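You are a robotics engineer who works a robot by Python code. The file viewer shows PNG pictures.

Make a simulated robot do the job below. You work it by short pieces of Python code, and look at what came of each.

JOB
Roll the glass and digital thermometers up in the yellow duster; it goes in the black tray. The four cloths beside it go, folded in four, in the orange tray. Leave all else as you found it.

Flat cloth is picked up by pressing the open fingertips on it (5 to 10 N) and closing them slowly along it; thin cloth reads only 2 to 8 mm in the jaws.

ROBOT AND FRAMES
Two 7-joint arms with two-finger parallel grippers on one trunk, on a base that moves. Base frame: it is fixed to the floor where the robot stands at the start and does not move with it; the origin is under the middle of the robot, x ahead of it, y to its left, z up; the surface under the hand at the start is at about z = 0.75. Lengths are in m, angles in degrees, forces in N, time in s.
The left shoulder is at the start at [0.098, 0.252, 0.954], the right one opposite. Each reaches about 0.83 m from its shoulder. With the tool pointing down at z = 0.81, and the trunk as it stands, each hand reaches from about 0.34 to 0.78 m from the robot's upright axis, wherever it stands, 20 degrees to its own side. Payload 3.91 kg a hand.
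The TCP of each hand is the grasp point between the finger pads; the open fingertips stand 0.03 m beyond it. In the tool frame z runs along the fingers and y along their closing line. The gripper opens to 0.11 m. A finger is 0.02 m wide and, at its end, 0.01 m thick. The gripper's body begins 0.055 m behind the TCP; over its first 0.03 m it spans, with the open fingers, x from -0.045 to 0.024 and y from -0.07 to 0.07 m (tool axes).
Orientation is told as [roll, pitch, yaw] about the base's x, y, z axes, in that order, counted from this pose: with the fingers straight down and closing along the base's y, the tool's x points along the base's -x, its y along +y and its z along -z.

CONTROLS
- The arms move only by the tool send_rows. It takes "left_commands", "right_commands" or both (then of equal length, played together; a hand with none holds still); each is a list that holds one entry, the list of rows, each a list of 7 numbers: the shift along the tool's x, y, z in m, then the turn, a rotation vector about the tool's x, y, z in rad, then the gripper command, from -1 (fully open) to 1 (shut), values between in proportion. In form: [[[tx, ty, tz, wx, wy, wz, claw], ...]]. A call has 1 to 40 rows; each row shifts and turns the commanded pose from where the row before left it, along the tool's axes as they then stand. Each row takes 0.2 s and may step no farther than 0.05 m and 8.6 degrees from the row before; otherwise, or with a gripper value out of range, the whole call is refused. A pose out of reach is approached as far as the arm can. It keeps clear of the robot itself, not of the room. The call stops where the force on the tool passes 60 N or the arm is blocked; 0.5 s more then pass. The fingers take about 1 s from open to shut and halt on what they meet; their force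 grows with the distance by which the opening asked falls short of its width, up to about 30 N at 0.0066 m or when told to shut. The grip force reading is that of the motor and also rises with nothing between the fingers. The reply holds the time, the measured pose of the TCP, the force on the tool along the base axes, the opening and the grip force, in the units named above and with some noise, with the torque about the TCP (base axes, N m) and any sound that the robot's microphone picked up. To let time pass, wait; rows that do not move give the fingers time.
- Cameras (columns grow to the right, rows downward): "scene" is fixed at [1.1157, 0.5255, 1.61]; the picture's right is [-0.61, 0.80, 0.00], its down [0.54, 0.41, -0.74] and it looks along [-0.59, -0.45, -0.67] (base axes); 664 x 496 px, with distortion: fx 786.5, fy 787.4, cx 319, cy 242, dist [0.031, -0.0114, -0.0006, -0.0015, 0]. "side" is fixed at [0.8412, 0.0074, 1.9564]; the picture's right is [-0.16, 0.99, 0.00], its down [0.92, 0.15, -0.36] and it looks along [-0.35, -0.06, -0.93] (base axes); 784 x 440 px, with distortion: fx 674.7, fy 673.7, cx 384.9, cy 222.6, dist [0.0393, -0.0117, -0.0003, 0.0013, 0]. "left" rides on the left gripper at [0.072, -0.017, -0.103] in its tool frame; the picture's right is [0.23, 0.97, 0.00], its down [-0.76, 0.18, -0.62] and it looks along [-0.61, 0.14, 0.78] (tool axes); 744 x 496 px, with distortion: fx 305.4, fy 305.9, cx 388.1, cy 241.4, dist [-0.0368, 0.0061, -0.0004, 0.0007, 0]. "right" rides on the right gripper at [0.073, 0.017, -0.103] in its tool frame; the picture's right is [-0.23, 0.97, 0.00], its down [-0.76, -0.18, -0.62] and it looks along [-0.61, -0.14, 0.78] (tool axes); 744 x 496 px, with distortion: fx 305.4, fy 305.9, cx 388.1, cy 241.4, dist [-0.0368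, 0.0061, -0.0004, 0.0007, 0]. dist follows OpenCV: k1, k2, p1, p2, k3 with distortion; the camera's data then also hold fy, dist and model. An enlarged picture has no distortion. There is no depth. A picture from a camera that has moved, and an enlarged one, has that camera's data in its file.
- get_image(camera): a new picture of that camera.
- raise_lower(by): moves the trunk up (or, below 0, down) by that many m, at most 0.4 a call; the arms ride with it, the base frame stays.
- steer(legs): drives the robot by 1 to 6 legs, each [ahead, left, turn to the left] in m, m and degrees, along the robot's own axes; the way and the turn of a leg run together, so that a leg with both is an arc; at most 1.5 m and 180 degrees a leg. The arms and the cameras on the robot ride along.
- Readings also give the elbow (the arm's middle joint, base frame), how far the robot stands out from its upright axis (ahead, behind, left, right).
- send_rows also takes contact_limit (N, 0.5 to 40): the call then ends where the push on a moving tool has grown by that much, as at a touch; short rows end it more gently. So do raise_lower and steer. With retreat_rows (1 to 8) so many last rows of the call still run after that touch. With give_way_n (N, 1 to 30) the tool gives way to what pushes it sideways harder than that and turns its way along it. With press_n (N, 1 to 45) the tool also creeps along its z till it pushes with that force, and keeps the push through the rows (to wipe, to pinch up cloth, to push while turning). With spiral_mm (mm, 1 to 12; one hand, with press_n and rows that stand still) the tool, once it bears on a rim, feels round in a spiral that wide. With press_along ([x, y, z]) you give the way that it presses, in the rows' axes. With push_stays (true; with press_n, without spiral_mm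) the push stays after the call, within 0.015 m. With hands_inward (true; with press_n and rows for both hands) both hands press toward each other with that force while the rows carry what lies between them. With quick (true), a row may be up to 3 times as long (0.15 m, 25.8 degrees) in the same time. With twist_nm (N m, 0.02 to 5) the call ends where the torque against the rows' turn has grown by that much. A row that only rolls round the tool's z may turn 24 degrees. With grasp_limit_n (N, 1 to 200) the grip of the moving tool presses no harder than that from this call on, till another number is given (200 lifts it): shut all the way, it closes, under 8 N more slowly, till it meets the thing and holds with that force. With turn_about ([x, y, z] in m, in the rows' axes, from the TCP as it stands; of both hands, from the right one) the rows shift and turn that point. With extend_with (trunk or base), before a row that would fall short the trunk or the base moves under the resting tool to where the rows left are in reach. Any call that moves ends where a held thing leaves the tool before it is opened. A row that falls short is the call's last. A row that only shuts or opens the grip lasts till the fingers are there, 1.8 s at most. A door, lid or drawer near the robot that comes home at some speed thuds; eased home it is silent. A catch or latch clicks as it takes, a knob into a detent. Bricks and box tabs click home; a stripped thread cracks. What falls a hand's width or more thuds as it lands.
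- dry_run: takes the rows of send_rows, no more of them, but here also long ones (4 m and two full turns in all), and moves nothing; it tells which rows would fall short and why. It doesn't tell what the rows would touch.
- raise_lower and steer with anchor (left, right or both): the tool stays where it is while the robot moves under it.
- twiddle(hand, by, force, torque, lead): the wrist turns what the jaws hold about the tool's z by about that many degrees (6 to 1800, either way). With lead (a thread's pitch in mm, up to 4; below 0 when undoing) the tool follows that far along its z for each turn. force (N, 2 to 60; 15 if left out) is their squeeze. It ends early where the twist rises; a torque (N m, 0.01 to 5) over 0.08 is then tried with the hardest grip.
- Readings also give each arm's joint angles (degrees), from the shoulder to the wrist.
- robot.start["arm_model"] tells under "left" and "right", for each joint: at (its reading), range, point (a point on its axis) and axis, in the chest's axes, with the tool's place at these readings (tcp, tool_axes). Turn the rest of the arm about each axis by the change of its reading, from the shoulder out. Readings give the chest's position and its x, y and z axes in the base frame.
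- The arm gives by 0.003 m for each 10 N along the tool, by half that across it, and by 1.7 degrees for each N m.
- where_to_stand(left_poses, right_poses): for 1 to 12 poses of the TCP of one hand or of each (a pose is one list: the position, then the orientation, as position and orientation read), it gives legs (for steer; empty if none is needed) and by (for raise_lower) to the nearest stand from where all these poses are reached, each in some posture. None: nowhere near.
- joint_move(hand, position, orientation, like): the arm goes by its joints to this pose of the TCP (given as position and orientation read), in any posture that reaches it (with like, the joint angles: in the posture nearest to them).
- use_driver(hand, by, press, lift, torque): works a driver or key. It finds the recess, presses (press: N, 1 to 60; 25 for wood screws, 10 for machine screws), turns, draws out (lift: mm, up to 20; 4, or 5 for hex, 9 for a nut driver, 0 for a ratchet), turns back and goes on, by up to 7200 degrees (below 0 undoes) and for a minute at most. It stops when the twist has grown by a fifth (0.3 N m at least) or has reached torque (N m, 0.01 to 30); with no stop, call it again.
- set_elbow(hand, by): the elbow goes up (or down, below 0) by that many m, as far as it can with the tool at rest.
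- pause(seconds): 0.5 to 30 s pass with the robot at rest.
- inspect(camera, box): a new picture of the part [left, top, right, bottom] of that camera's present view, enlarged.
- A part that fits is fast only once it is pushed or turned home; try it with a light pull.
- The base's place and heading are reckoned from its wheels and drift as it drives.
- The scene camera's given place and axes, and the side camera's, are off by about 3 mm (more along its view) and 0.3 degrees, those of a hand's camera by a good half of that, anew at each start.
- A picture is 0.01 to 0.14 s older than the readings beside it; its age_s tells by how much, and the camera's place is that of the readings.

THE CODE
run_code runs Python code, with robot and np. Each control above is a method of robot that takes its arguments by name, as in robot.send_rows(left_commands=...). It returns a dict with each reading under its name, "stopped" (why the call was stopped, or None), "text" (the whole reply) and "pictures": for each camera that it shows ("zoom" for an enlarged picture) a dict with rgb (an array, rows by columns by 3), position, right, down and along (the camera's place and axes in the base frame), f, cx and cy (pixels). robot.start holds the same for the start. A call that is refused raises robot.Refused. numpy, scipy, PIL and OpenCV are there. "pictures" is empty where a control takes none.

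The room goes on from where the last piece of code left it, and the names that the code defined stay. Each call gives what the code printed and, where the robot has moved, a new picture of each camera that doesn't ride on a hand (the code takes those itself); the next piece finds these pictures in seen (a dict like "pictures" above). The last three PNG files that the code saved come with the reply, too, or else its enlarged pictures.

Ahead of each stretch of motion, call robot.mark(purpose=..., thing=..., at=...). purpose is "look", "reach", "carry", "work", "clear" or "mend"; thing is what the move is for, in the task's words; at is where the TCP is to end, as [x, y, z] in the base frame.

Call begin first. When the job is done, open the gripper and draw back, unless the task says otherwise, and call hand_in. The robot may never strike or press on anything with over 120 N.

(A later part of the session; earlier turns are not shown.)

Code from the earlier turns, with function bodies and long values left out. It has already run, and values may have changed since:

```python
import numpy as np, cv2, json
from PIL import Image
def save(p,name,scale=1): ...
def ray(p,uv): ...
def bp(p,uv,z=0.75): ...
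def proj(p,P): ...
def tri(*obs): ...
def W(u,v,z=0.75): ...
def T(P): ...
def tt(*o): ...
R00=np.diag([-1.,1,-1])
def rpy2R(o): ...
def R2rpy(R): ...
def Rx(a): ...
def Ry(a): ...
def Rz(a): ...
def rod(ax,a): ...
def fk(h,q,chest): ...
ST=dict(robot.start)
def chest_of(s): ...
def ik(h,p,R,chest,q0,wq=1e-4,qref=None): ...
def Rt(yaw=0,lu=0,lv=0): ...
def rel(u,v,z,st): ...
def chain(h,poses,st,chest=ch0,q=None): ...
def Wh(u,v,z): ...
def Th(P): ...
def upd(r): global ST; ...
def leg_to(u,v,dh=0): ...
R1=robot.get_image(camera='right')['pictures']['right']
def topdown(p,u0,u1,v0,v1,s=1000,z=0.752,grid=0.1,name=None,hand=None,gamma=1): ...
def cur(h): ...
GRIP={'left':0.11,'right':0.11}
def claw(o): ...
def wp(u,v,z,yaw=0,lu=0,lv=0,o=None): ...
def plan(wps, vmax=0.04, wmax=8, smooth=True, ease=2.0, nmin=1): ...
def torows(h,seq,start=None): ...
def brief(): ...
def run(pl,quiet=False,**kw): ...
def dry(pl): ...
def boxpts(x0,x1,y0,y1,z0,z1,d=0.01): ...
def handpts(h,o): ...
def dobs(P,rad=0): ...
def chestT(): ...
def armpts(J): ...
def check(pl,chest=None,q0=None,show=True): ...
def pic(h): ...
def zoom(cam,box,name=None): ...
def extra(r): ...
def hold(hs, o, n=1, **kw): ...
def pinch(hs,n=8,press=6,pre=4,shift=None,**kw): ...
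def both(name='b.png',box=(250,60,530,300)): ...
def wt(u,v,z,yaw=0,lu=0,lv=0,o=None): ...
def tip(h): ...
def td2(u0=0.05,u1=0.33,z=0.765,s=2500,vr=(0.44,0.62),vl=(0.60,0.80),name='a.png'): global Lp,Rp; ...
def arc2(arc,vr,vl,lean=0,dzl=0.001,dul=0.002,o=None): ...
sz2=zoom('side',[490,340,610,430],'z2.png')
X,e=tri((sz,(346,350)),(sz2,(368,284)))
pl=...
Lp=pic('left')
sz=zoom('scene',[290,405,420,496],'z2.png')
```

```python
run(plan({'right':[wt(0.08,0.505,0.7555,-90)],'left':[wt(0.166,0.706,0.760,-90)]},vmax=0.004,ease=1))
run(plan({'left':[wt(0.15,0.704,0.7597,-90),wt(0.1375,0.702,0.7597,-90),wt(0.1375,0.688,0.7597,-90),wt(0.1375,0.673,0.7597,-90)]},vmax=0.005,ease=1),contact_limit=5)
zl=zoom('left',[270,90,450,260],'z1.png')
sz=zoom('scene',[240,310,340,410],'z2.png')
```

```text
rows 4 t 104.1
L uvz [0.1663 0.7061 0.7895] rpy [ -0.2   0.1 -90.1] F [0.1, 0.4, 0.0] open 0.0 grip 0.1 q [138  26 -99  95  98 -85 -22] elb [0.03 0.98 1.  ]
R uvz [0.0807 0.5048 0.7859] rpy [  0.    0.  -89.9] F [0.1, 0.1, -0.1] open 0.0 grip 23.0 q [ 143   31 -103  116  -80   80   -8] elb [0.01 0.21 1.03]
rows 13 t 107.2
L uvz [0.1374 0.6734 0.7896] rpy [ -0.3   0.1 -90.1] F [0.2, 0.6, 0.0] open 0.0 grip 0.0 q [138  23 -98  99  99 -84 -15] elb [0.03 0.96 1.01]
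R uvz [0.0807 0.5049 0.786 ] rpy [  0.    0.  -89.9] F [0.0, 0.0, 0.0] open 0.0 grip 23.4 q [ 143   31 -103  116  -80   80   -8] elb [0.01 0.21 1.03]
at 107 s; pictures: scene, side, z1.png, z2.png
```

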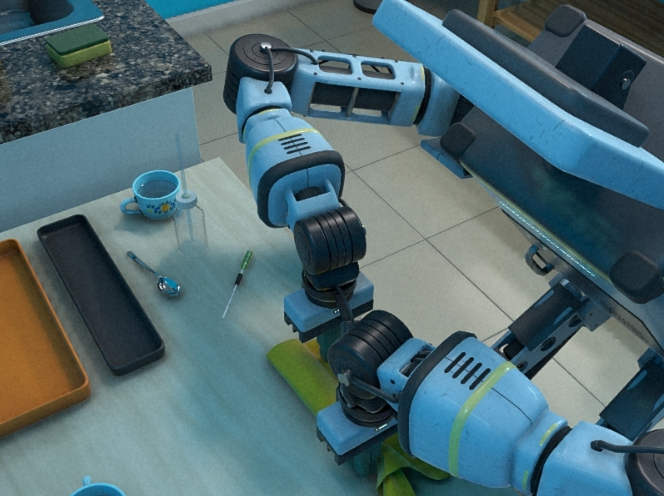

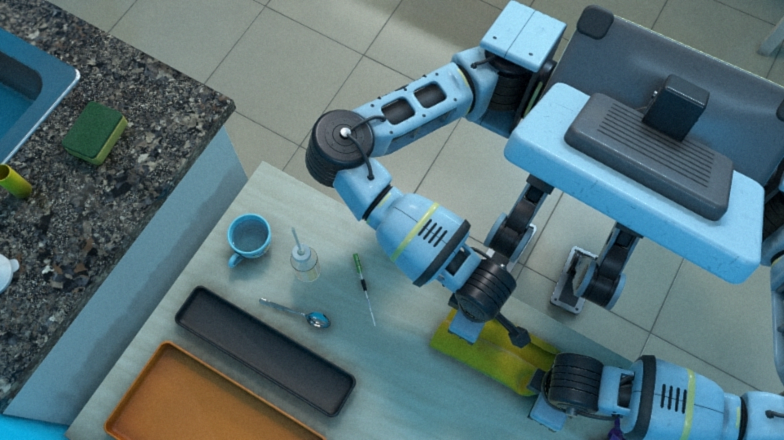

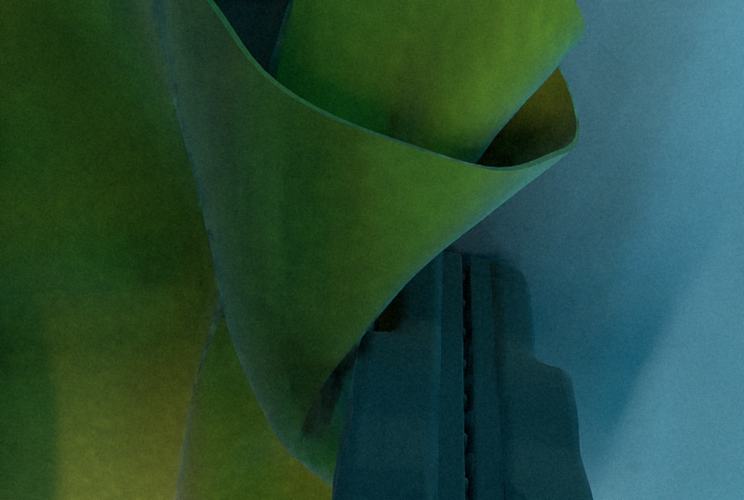

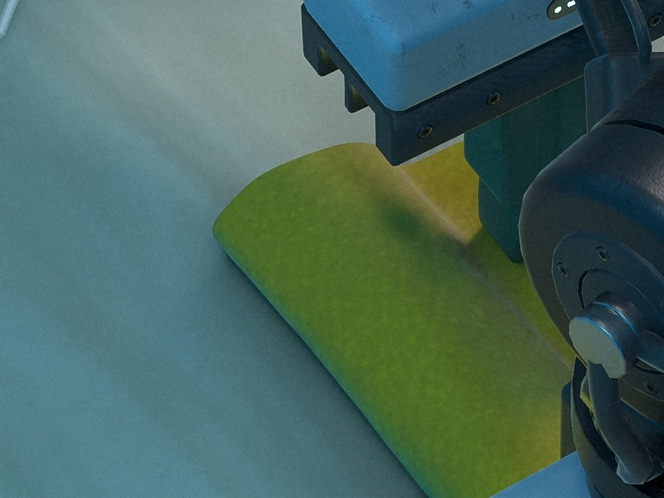

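```python
run(plan({'left':[wt(0.1385,0.690,0.7597,-90),wt(0.15,0.704,0.761,-90),wt(0.176,0.712,0.775,-90)]},vmax=0.007,ease=1))
Lp=pic('left')
zl=zoom('left',[270,90,450,260],'z1.png')
topdown(Lp,0.08,0.2,0.62,0.76,s=5000,grid=0.01,z=0.765,name='a.png',gamma=0.7)
sz2=zoom('side',[410,290,620,430],'z2.png')
```

```text
rows 11 t 109.7
L uvz [0.1753 0.7112 0.8055] rpy [  0.1  -0.2 -89.6] F [0.0, 0.5, -0.1] open 0.0 grip 0.0 q [138  26 -97  94  99 -87 -23] elb [0.02 0.98 1.01]
R uvz [0.0807 0.5048 0.786 ] rpy [  0.    0.  -89.9] F [0.1, 0.0, -0.1] open 0.0 grip 23.8 q [ 143   31 -103  116  -80   80   -8] elb [0.01 0.21 1.03]
at 110 s; pictures: scene, side, z1.png, a.png, z2.png
```

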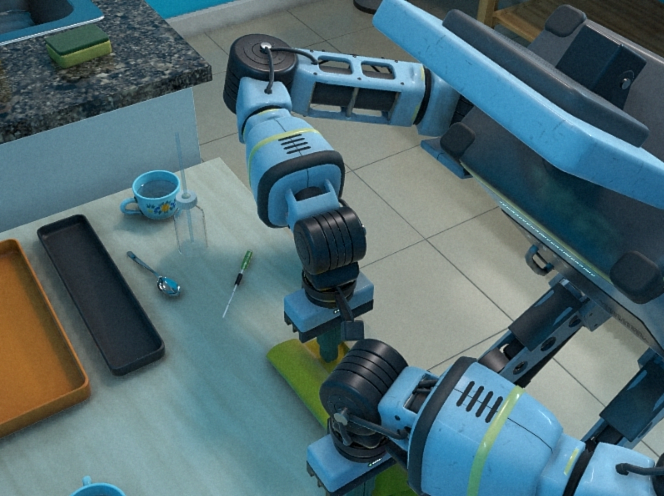

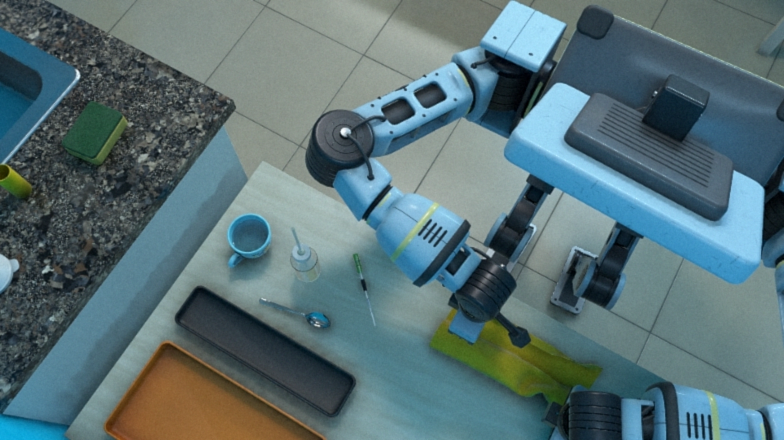

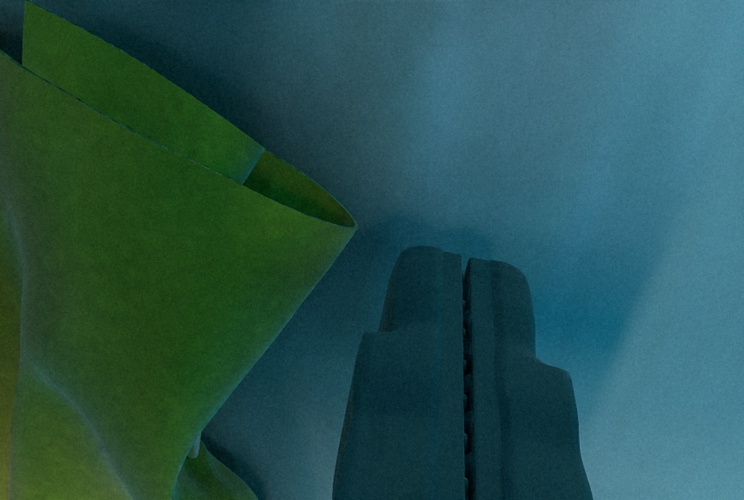

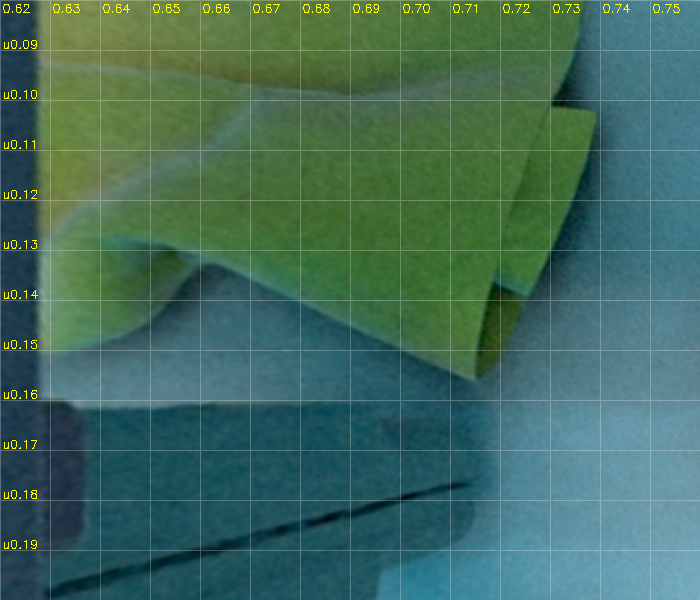

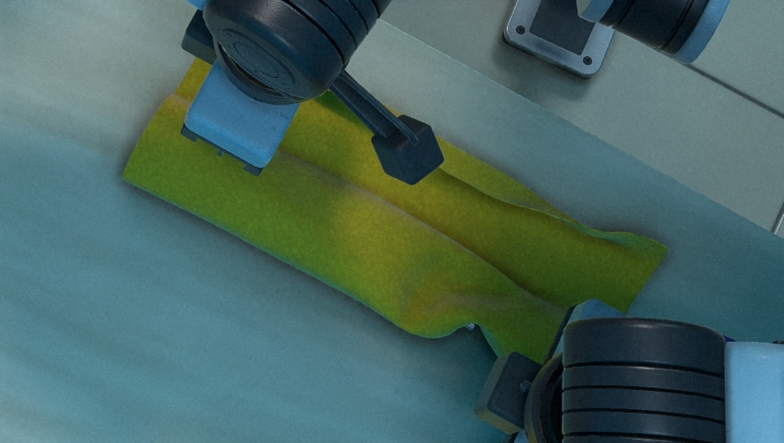

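```python
robot.mark(purpose='mend',thing='yellow duster: stroke the wrinkle out over the probe tip',at=list(Wh(0.143,0.728,0.788)))
run(plan({'left':[wt(0.165,0.706,0.786,-90),wt(0.146,0.70,0.783,-90),wt(0.143,0.70,0.7625,-90)]},vmax=0.01,ease=1),quiet=True)
R=cur('left')[1];d=R.T@np.array([0,0.004,0])
r=upd(robot.send_rows(left_commands=[[[0,0,0,0,0,0,1]]*3+[[float(d[0]),float(d[1]),0,0,0,0,1]]*7],press_n=2.5));extra(r);brief()
zl=zoom('left',[270,90,450,260],'z1.png')
sz2=zoom('side',[410,290,620,430],'z2.png')
```

```text
L uvz [0.1431 0.7287 0.788 ] rpy [  0.5   0.2 -90.1] F [-0.7, -0.7, 2.6] open 0.0 grip 0.0 q [138  32 -98 103  97 -85 -19] elb [0.01 1.01 1.  ]
R uvz [0.0804 0.5047 0.7857] rpy [  0.    0.  -89.9] F [0.2, 0.1, 0.2] open 0.0 grip 23.2 q [ 143   31 -103  116  -81   80   -8] elb [0.01 0.21 1.03]
at 114 s; pictures: scene, side, z1.png, z2.png
```

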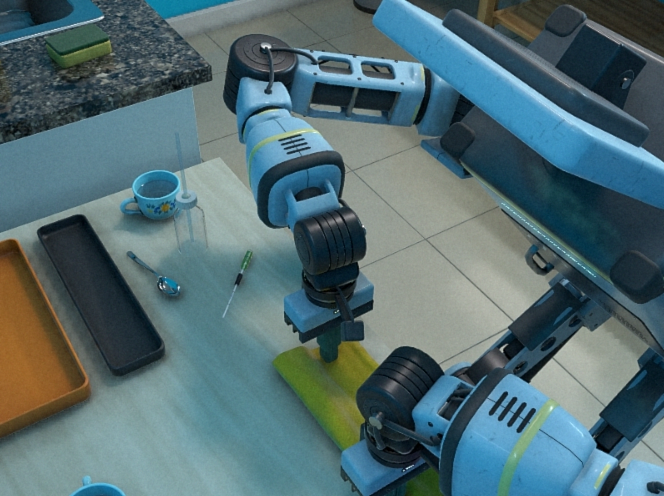

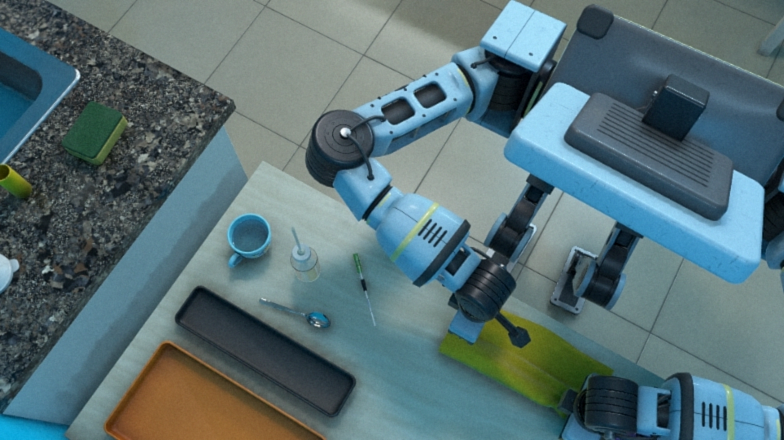

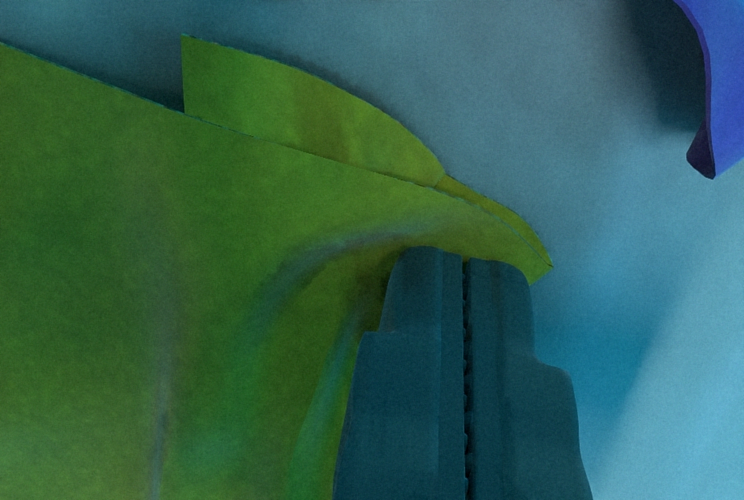

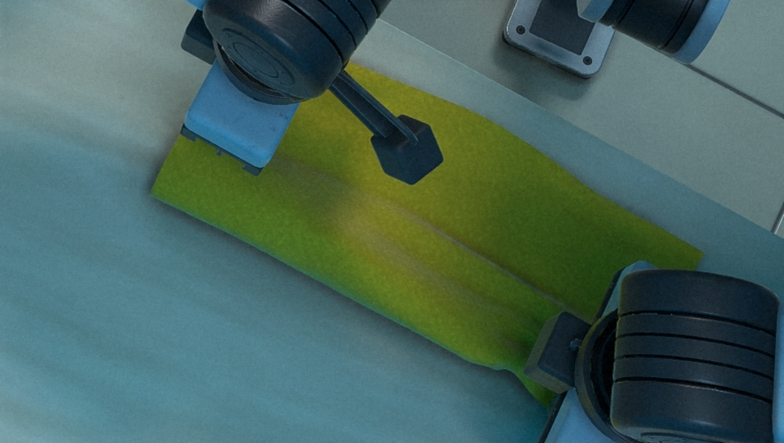

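```python
sz2=zoom('side',[520,385,580,425],'z2.png')
sz=zoom('scene',[300,410,400,496],'z1.png')
td2(0.0,0.2,z=0.762,s=3000,vr=(0.44,0.6),vl=(0.62,0.80))
print(T(bp(sz2,[(392,220)],0.765)))
```

```text
[[0.1428 0.688  0.765 ]]
at 114 s; pictures: z2.png, z1.png, a.png
```

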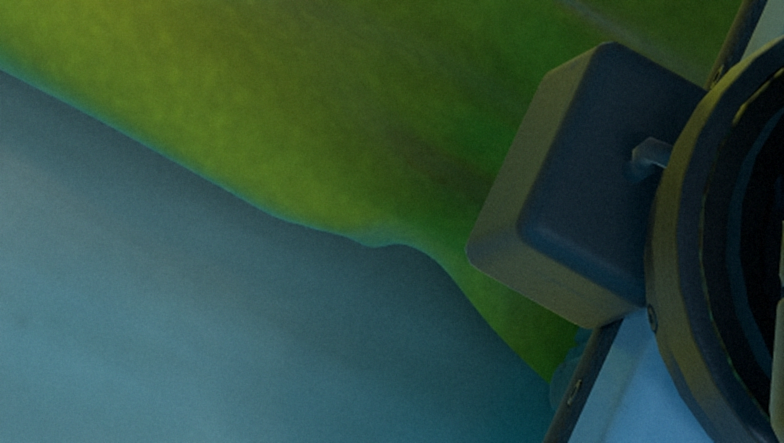

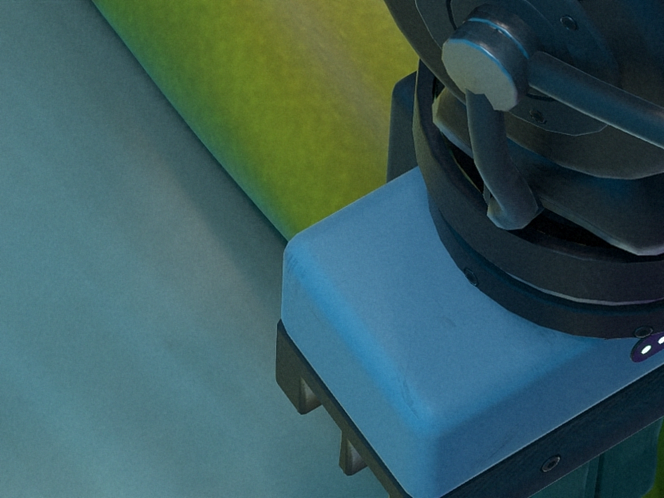

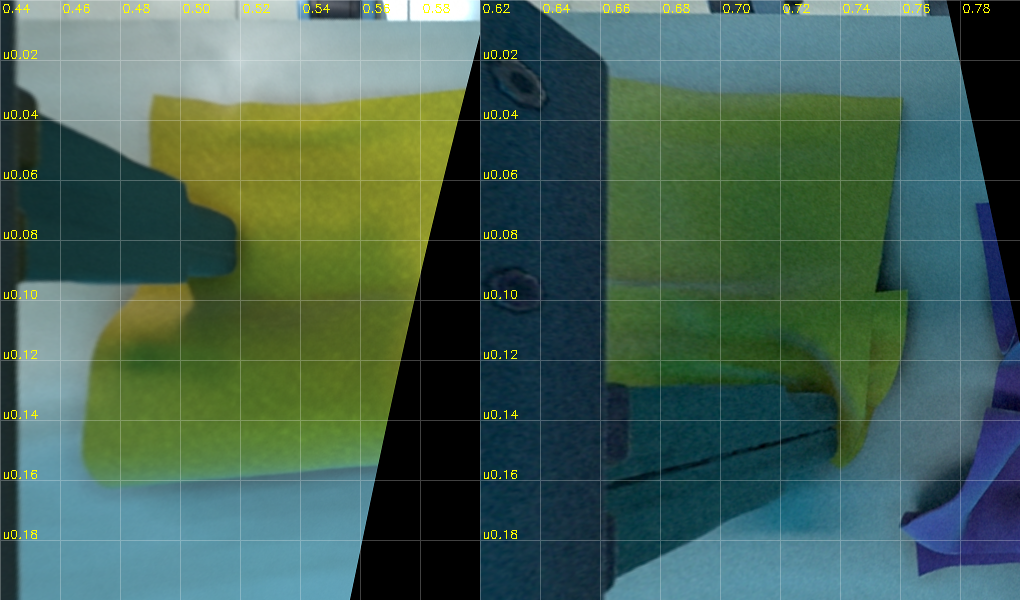

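```python
robot.mark(purpose='reach',thing='ends of the rolled yellow duster',at=list(Wh(0.128,0.503,0.786)))
pl=plan({'right':[wt(0.082,0.505,0.785,-90,0,0,0.01),wt(0.11,0.503,0.803,-90,0,0,0.06),wt(0.128,0.503,0.797,-90,0,0,0.078)],
         'left':[wt(0.143,0.729,0.785,-90,0,0,0.01),wt(0.132,0.736,0.803,-90,0,0,0.06),wt(0.124,0.74,0.797,-90,0,0,0.076)]},vmax=0.012)
check(pl);run(pl)
td2(0.0,0.2,z=0.765,s=3000,vr=(0.44,0.6),vl=(0.62,0.80))
sz=zoom('scene',[250,320,480,496],'z1.png')
sz2=zoom('side',[410,290,640,435],'z2.png')
```

```text
right hand {} arm {'straw': 0.078} zmin 0.759 ikerr 0.0000 qmin [ 144.   29. -103.  104.  -80.   80.  -17.] qmax [ 147.   31. -100.  115.  -75.   85.   -8.]
left hand {} arm {} zmin 0.761 ikerr 0.0000 qmin [138.  31. -98. 103.  97. -89. -20.] qmax [142.  34. -95. 107. 101. -86. -18.]
hand-hand 0.084
rows 9 t 116.5
L uvz [0.1248 0.7405 0.8266] rpy [ -0.4   0.3 -90.1] F [0.0, 0.3, -0.1] open 0.077 grip 0.1 q [141  34 -96 107 101 -89 -18] elb [0.   1.02 1.02]
R uvz [0.1281 0.5035 0.827 ] rpy [ -0.2   0.2 -90.3] F [0.0, 0.1, 0.0] open 0.0784 grip 0.0 q [ 144   29 -100  104  -76   85  -17] elb [0.01 0.22 1.04]
at 117 s; pictures: scene, side, a.png, z1.png, z2.png
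```

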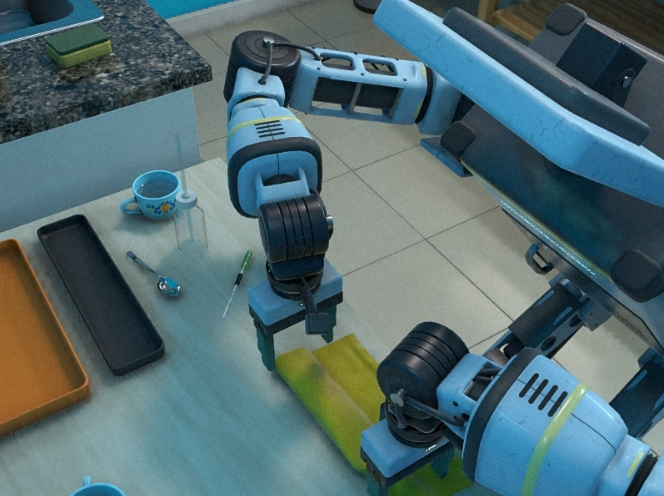

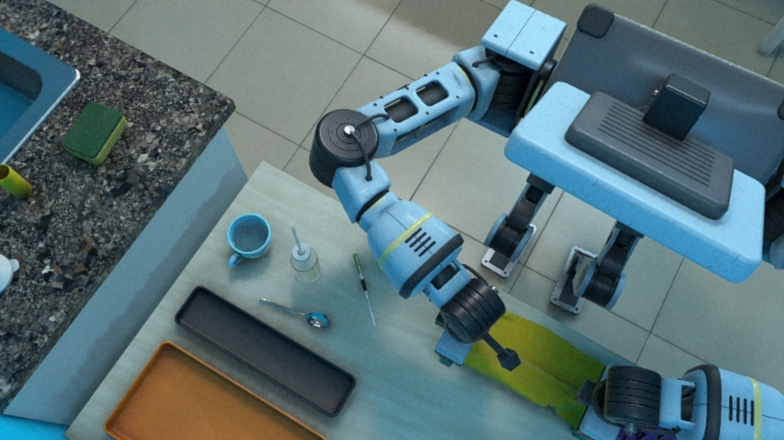

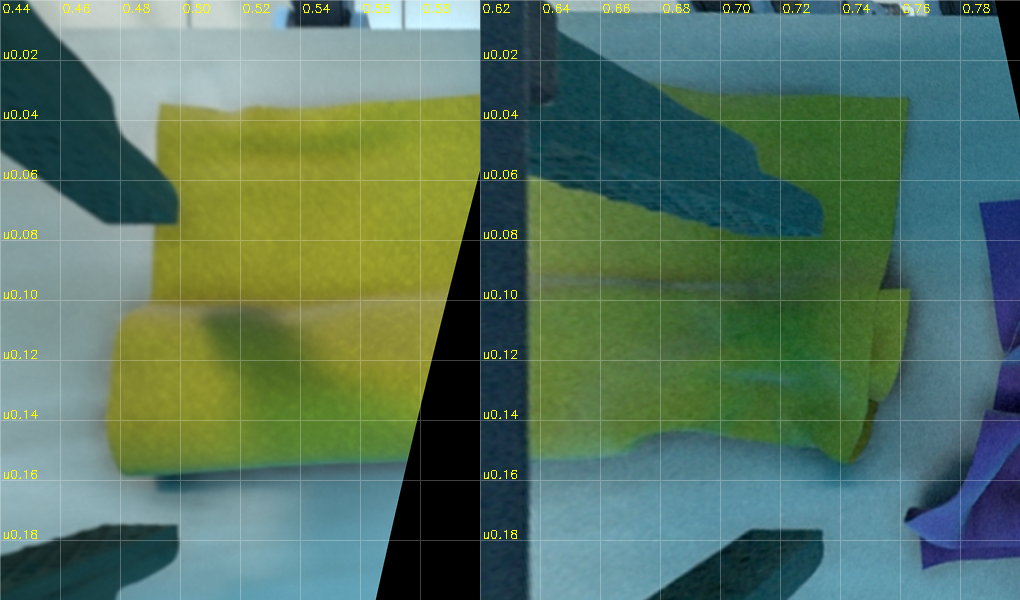

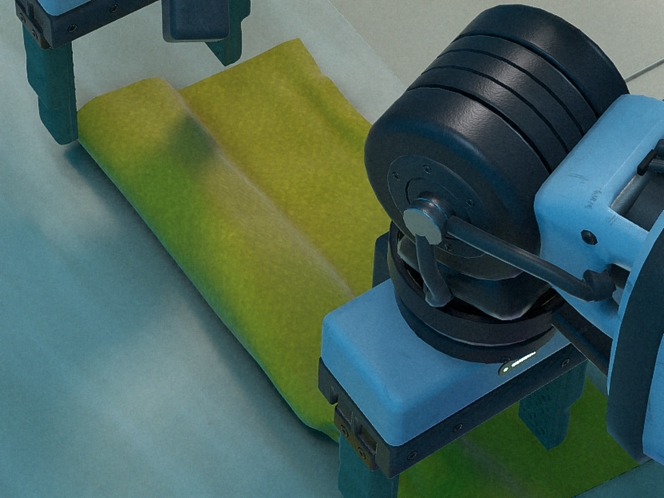

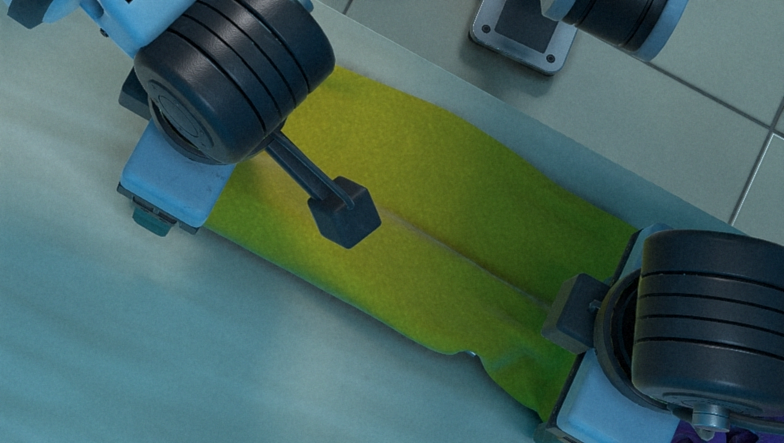

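```python
sz2=zoom('side',[525,388,585,422],'z2.png')
zl=zoom('left',[370,150,470,250],'z1.png')
print(T(bp(sz2,[(392,220)],0.765)))
```

```text
[[0.1387 0.6953 0.765 ]]
at 117 s; pictures: z2.png, z1.png
```

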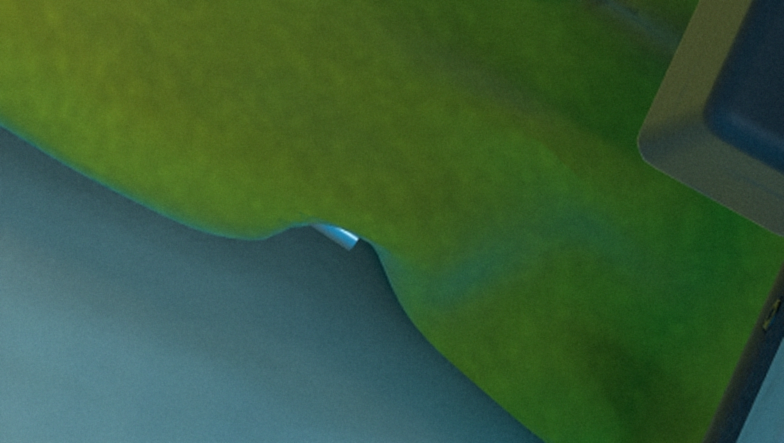

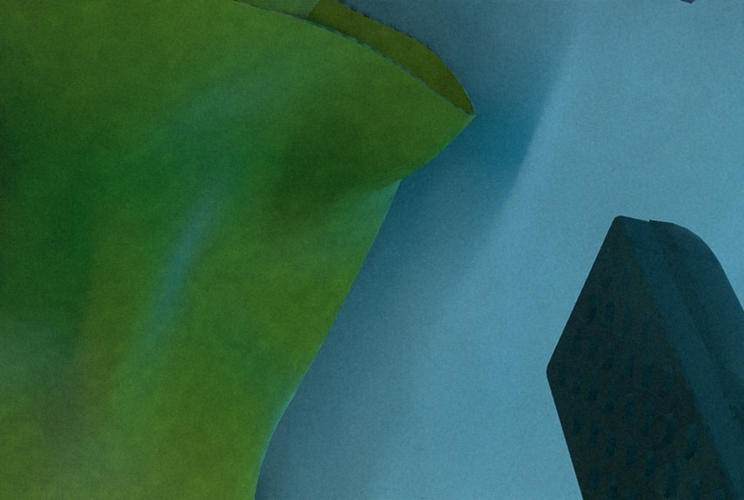

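```python
robot.mark(purpose='mend',thing='digital thermometer: hold it and draw the duster off its tip',at=list(Wh(0.14,0.516,0.786)))
pl=plan({'right':[wt(0.127,0.514,0.78,-90,0,0,0.072),wt(0.127,0.516,0.7562,-90,0,0,0.07)],
         'left':[wt(0.138,0.73,0.795,-90,0,0,0.03),wt(0.146,0.722,0.785,-90,0,0,0.0)]},vmax=0.008)
run(pl)
run(plan({'right':[wt(0.139,0.516,0.7562,-90,0,0,0.044)]},vmax=0.002,ease=0),quiet=True,grasp_limit_n=10)
hold('right',0.0,1,grasp_limit_n=10);brief()
sz2=zoom('side',[410,290,640,435],'z2.png')
both(box=(230,20,550,280))
```

```text
rows 8 t 118.6
L uvz [0.1455 0.7219 0.8145] rpy [ -0.2  -0.4 -90.1] F [-0.1, 0.3, 0.1] open 0.0468 grip 0.0 q [139  30 -96 101 100 -88 -20] elb [0.02 1.   1.01]
R uvz [0.1266 0.5161 0.7858] rpy [  0.2  -0.1 -89.8] F [0.2, -0.1, 0.2] open 0.0714 grip 0.0 q [ 142   27 -103  105  -80   80  -15] elb [0.02 0.23 1.02]
L uvz [0.1459 0.7221 0.8147] rpy [ -0.1  -0.4 -90.1] F [0.0, 0.4, -0.1] open 0.0 grip 6.2 q [139  30 -96 101 100 -88 -20] elb [0.02 1.   1.01]
R uvz [0.1392 0.5156 0.7869] rpy [  0.1   0.  -90.2] F [0.0, 0.3, 0.1] open 0.0367 grip 8.7 q [ 142   26 -103  102  -80   81  -17] elb [0.02 0.23 1.02]
at 122 s; pictures: scene, side, z2.png, b.png
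```

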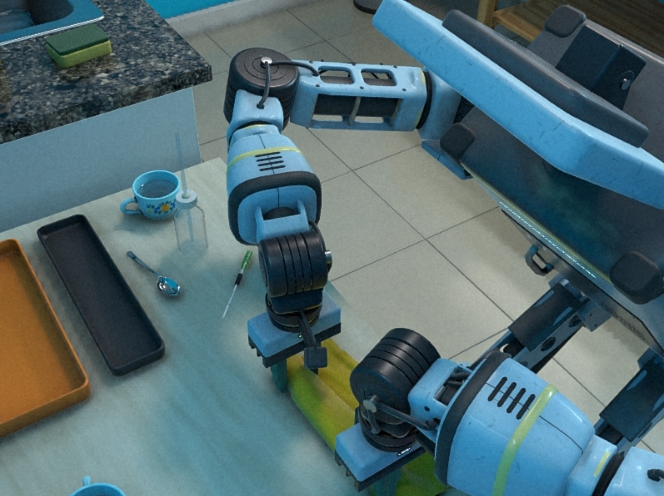

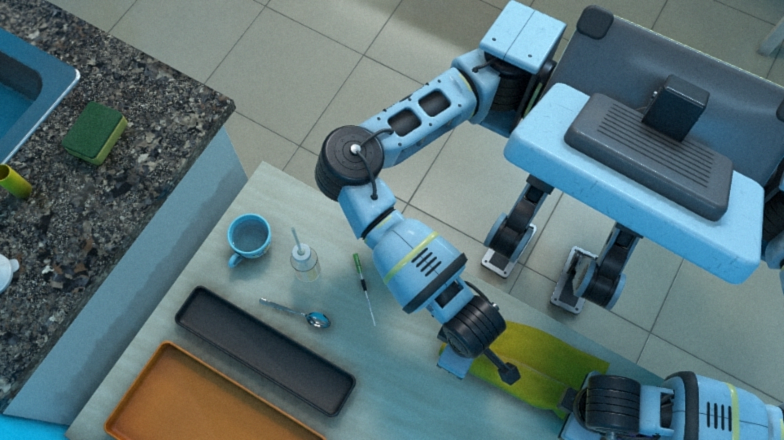

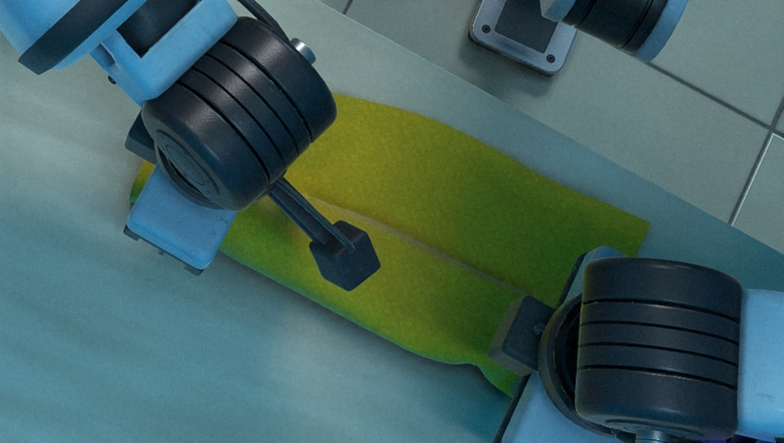

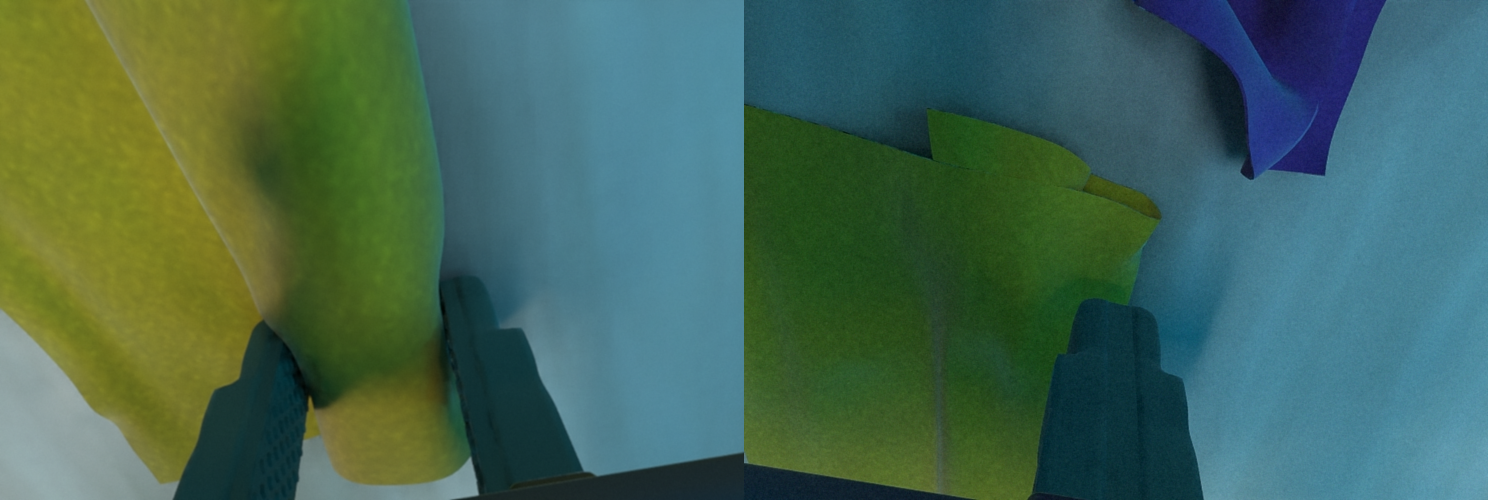

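```python
run(plan({'left':[wt(0.146,0.726,0.770,-90),wt(0.146,0.726,0.7605,-90)]},vmax=0.008,ease=1),quiet=True)
R=cur('left')[1];d=R.T@np.array([0.0008,0.0022,0])
r=upd(robot.send_rows(left_commands=[[[0,0,0,0,0,0,1]]*3+[[float(d[0]),float(d[1]),0,0,0,0,1]]*6],press_n=8));extra(r);brief()
sz2=zoom('side',[500,370,600,430],'z2.png')
zl=zoom('left',[270,90,450,260],'z1.png')
```

```text
L uvz [0.1503 0.7375 0.788 ] rpy [  0.3  -0.4 -90.1] F [-1.2, -3.4, 8.0] open 0.0 grip 6.5 q [137  32 -98 102  97 -85 -21] elb [0.01 1.01 1.  ]
R uvz [0.1393 0.5169 0.7875] rpy [  0.2   0.2 -90.2] F [1.4, 3.5, 0.0] open 0.0367 grip 8.1 q [ 142   26 -103  102  -80   81  -17] elb [0.02 0.23 1.02]
at 125 s; pictures: scene, side, z2.png, z1.png
```

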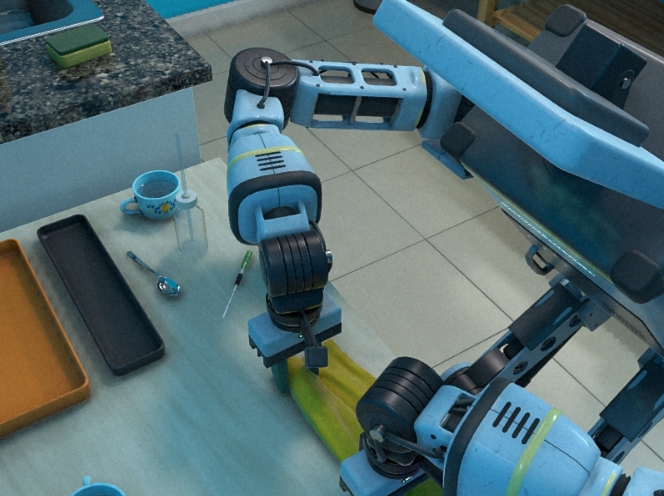

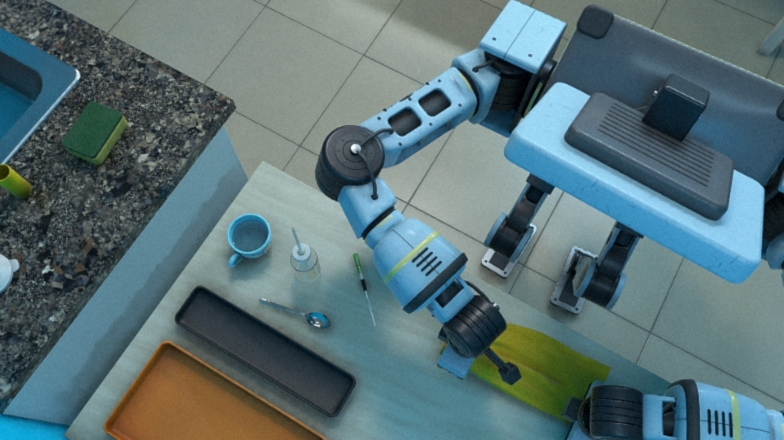

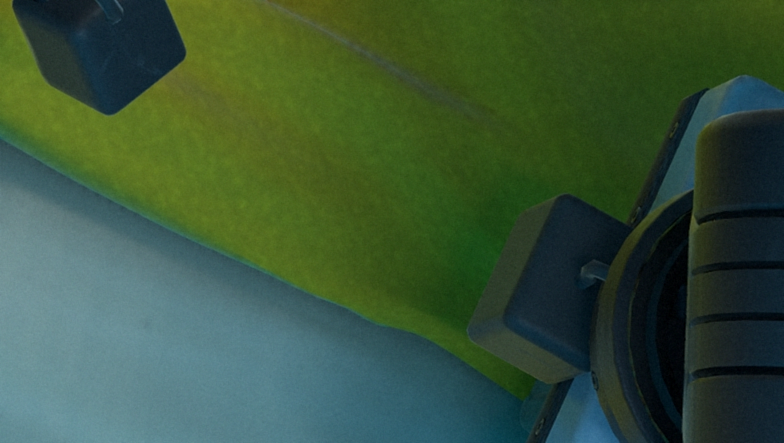

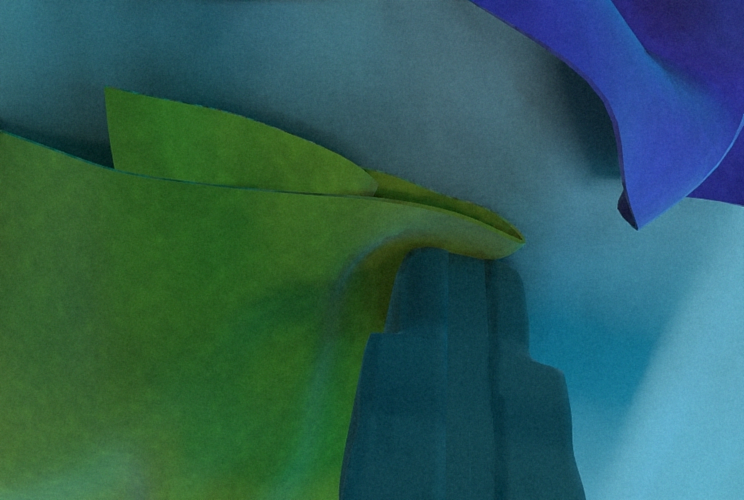

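```python
run(plan({'left':[wt(0.151,0.739,0.785,-90,0,0,0.01),wt(0.14,0.745,0.805,-90,0,0,0.05),wt(0.132,0.745,0.805,-90,0,0,0.074)]},vmax=0.012),grasp_limit_n=200)
sz2=zoom('side',[515,380,595,430],'z2.png')
td2(0.0,0.2,z=0.765,s=3000,vr=(0.44,0.6),vl=(0.62,0.80))
sz=zoom('scene',[300,410,400,496],'z1.png')
```

```text
rows 7 t 126.7
L uvz [0.1326 0.7459 0.831 ] rpy [ -0.1   0.4 -89.6] F [0.2, 0.4, 0.0] open 0.0736 grip 0.0 q [141  35 -94 105 101 -90 -19] elb [0.   1.02 1.02]
R uvz [0.1394 0.5157 0.787 ] rpy [  0.1   0.  -90.2] F [-0.1, 0.1, 0.2] open 0.0367 grip 7.6 q [ 142   26 -103  102  -80   81  -17] elb [0.02 0.23 1.02]
at 127 s; pictures: scene, side, z2.png, a.png, z1.png
```

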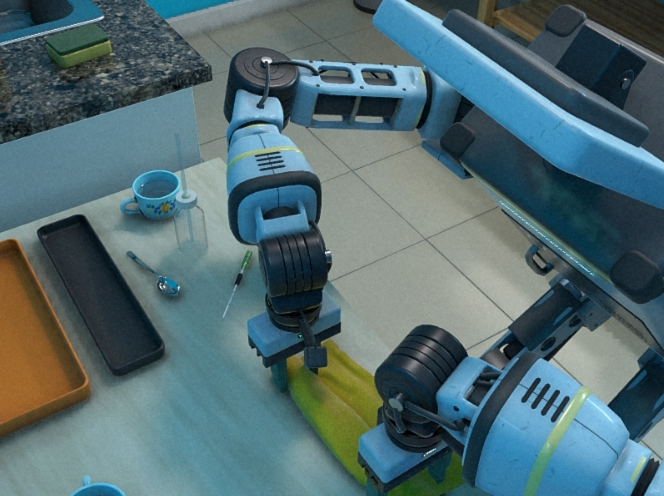

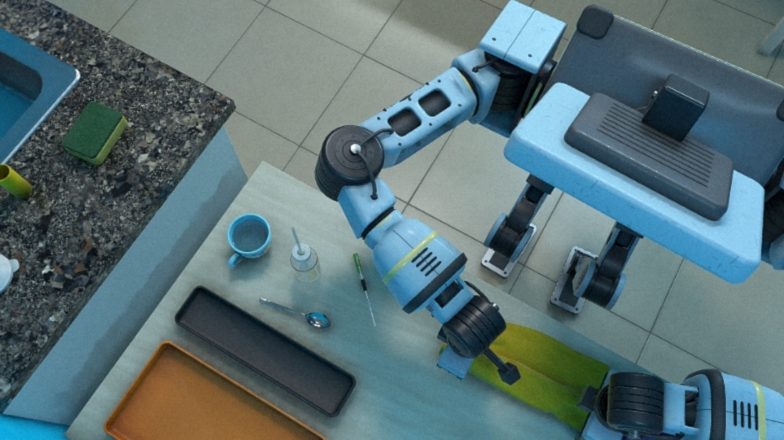

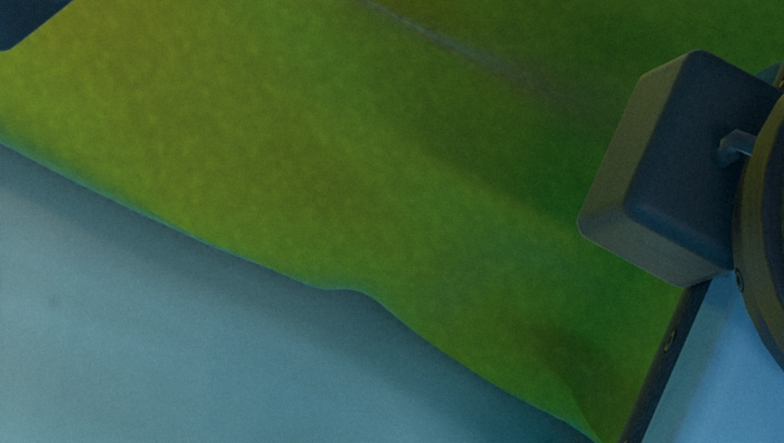

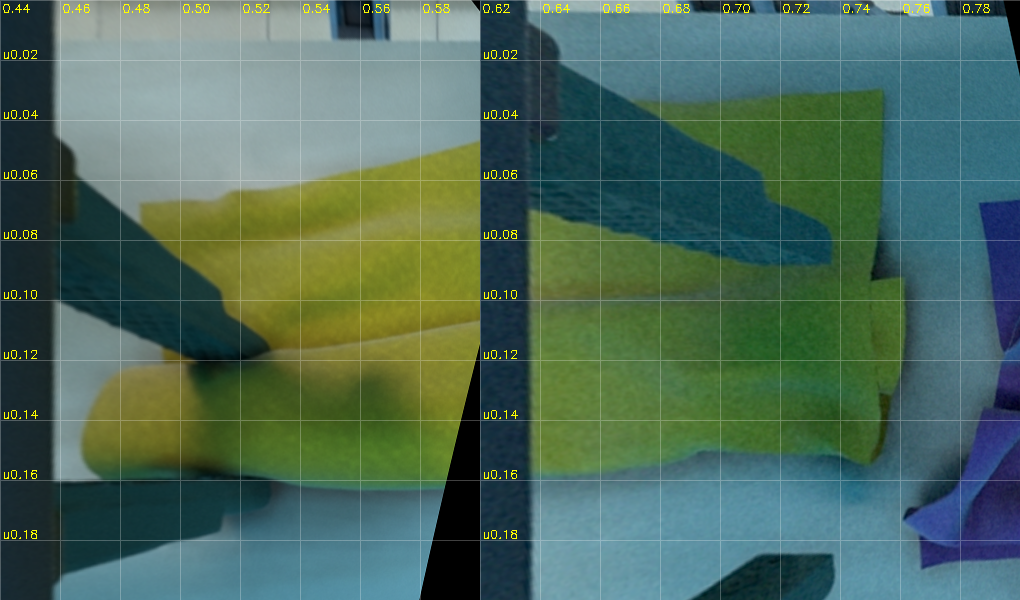

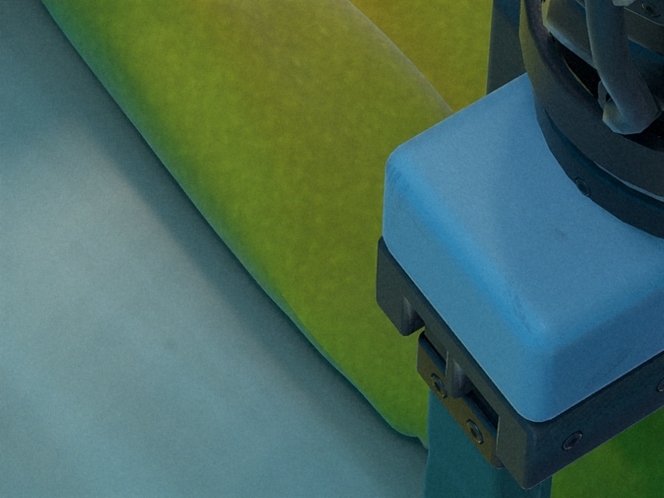

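```python
def Rlean(yaw,b,a=0): return Rz(yaw)@Ry(-b)@Rx(a)@R00   # b>0: wrist leans to the camera's side
CAM={'left':np.array([0.072,-0.017,-0.103]),'right':np.array([0.073,0.017,-0.103])}
tgt=np.array([0.146,0.69,0.761]);best=[]
for yaw in (-110,-120,-130,-140):
  for b in (30,40,50):
    for tu,tv in [(0.19,0.68),(0.2,0.66),(0.21,0.64),(0.19,0.70),(0.2,0.62)]:
        R=Rlean(yaw,b);p=np.array([tu,tv,0.772])-0.03*R[:,2]
        c=p+R@CAM['left'];d=tgt-c;dt=R.T@d
        q,e=ik('left',p,R,chestT(),ST['left_joint angles'])
        el=np.degrees(np.arctan2(-d[2],d[0]*-1))
        if e<5e-4 and -0.8<dt[0]/dt[2]<0 and abs(dt[1]/dt[2])<0.9: best.append((round(el,1),yaw,b,tu,tv,np.round(c,3),np.round(dt/dt[2],2),np.round(q)))
for x in sorted(best,key=lambda x:x[0])[:10]: print(x)
```

```text
(np.float64(13.9), -140, 50, 0.21, 0.64, array([0.313, 0.748, 0.802]), array([-0.49, -0.41,  1.  ]), array([ 120.,    4.,  -74.,   31.,  121., -109., -106.]))
(np.float64(14.8), -140, 50, 0.2, 0.66, array([0.303, 0.768, 0.802]), array([-0.5 , -0.26,  1.  ]), array([ 119.,   11.,  -74.,   42.,  122., -107., -102.]))
(np.float64(14.8), -140, 50, 0.2, 0.62, array([0.303, 0.728, 0.802]), array([-0.45, -0.52,  1.  ]), array([ 119.,    5.,  -74.,   36.,  121., -106., -102.]))
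(np.float64(15.7), -140, 50, 0.19, 0.68, array([0.293, 0.788, 0.802]), array([-0.5 , -0.12,  1.  ]), array([ 118.,   16.,  -74.,   49.,  123., -106., -100.]))
(np.float64(15.7), -140, 50, 0.19, 0.7, array([0.293, 0.808, 0.802]), array([-0.52, -0.02,  1.  ]), array([ 118.,   18.,  -74.,   50.,  123., -107., -101.]))
(np.float64(15.8), -130, 50, 0.21, 0.64, array([0.292, 0.764, 0.802]), array([-0.46, -0.45,  1.  ]), array([118.,  14., -73.,  48., 123., -98., -92.]))
(np.float64(16.9), -130, 50, 0.2, 0.66, array([0.282, 0.784, 0.802]), array([-0.48, -0.29,  1.  ]), array([117.,  18., -73.,  55., 123., -97., -90.]))
(np.float64(16.9), -130, 50, 0.2, 0.62, array([0.282, 0.744, 0.802]), array([-0.41, -0.55,  1.  ]), array([117.,  13., -73.,  52., 123., -96., -89.]))
(np.float64(18.1), -130, 50, 0.19, 0.68, array([0.272, 0.804, 0.802]), array([-0.49, -0.15,  1.  ]), array([116.,  23., -73.,  60., 124., -97., -89.]))
(np.float64(18.1), -130, 50, 0.19, 0.7, array([0.272, 0.824, 0.802]), array([-0.52, -0.06,  1.  ]), array([116.,  25., -73.,  61., 125., -98., -91.]))
at 127 s; pictures: none, as the robot has not moved
```

```python
for z in (0.755,0.8,0.85,0.9): print(z,T(bp(R1,[(735,330),(738,362)],z)))
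save({'rgb':R1['rgb'][280:420,640:744]},'z1.png',6)
Rp=pic('right');Lp=pic('left')
Image.fromarray(np.hstack([Rp['rgb'],Lp['rgb']])).save('b.png')
```

```text
0.755 [[0.5393 0.9724 0.755 ]
 [0.6727 1.0397 0.755 ]]
0.8 [[0.4557 0.8981 0.8   ]
 [0.5706 0.956  0.8   ]]
0.85 [[0.3629 0.8155 0.85  ]
 [0.4571 0.863  0.85  ]]
0.9 [[0.27   0.733  0.9   ]
 [0.3436 0.7701 0.9   ]]
at 127 s; pictures: z1.png, b.png
```

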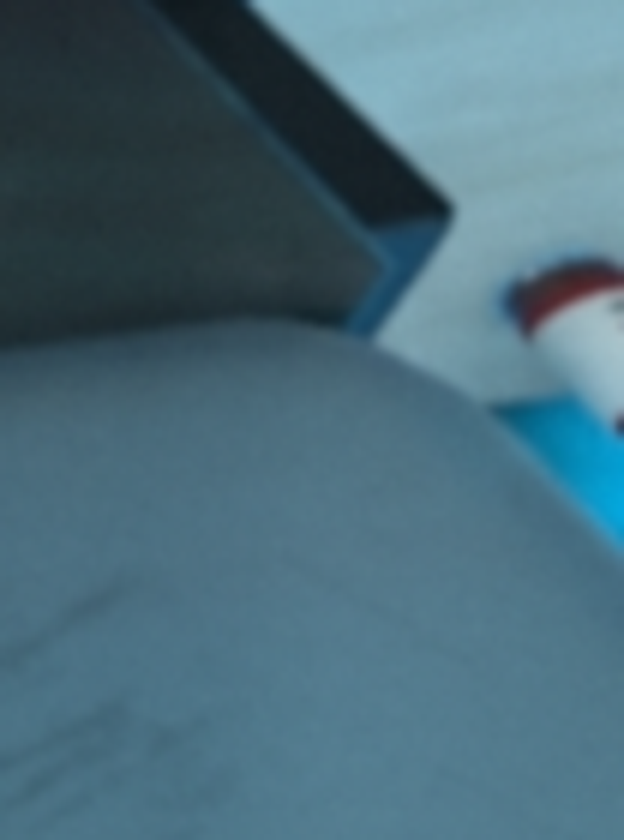

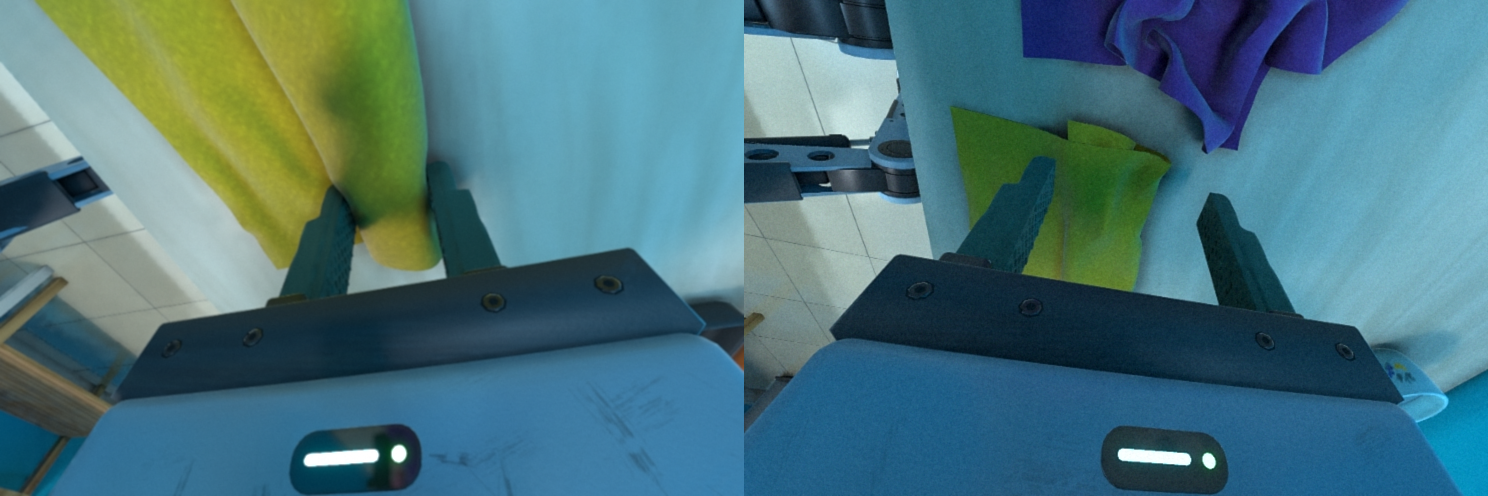

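```python
def wl(u,v,z,yaw,b,a=0,o=None):
    R=Rlean(yaw,b,a);return (np.array([u,v,z])-0.03*R[:,2],R,o)
robot.mark(purpose='look',thing='probe tip under the yellow duster',at=list(Wh(0.225,0.67,0.797)))
pl=plan({'left':[wl(0.185,0.70,0.80,-112,22,o=0.04),wl(0.21,0.655,0.776,-130,46,o=0.02)]},vmax=0.02,wmax=7)
check(pl);dry(pl);run(pl)
Lp=pic('left');uv=proj(Lp,Wh(*tgt))[0];print(uv)
save(Lp,'l.png')
zl=zoom('left',[uv[0]-65,uv[1]-45,uv[0]+65,uv[1]+45],'z1.png')
```

```text
left hand {} arm {} zmin 0.769 ikerr 0.0000 qmin [121.  17. -94.  53. 101. -96. -91.] qmax [140.  35. -78. 105. 124. -84. -21.]
dry 11 every row is in reach
rows 11 t 129.4
L uvz [0.2234 0.6715 0.7969] rpy [   0.   -45.9 -130.3] F [-0.4, 0.0, 1.6] open 0.0207 grip 0.1 q [121  17 -78  53 124 -96 -91] elb [0.04 0.93 0.92]
R uvz [0.1394 0.5157 0.787 ] rpy [  0.1   0.  -90.2] F [0.0, 0.1, 0.0] open 0.0364 grip 8.2 q [ 142   26 -103  102  -80   81  -17] elb [0.02 0.23 1.02]
[256.1525 140.8649]
at 129 s; pictures: scene, side, l.png, z1.png
```

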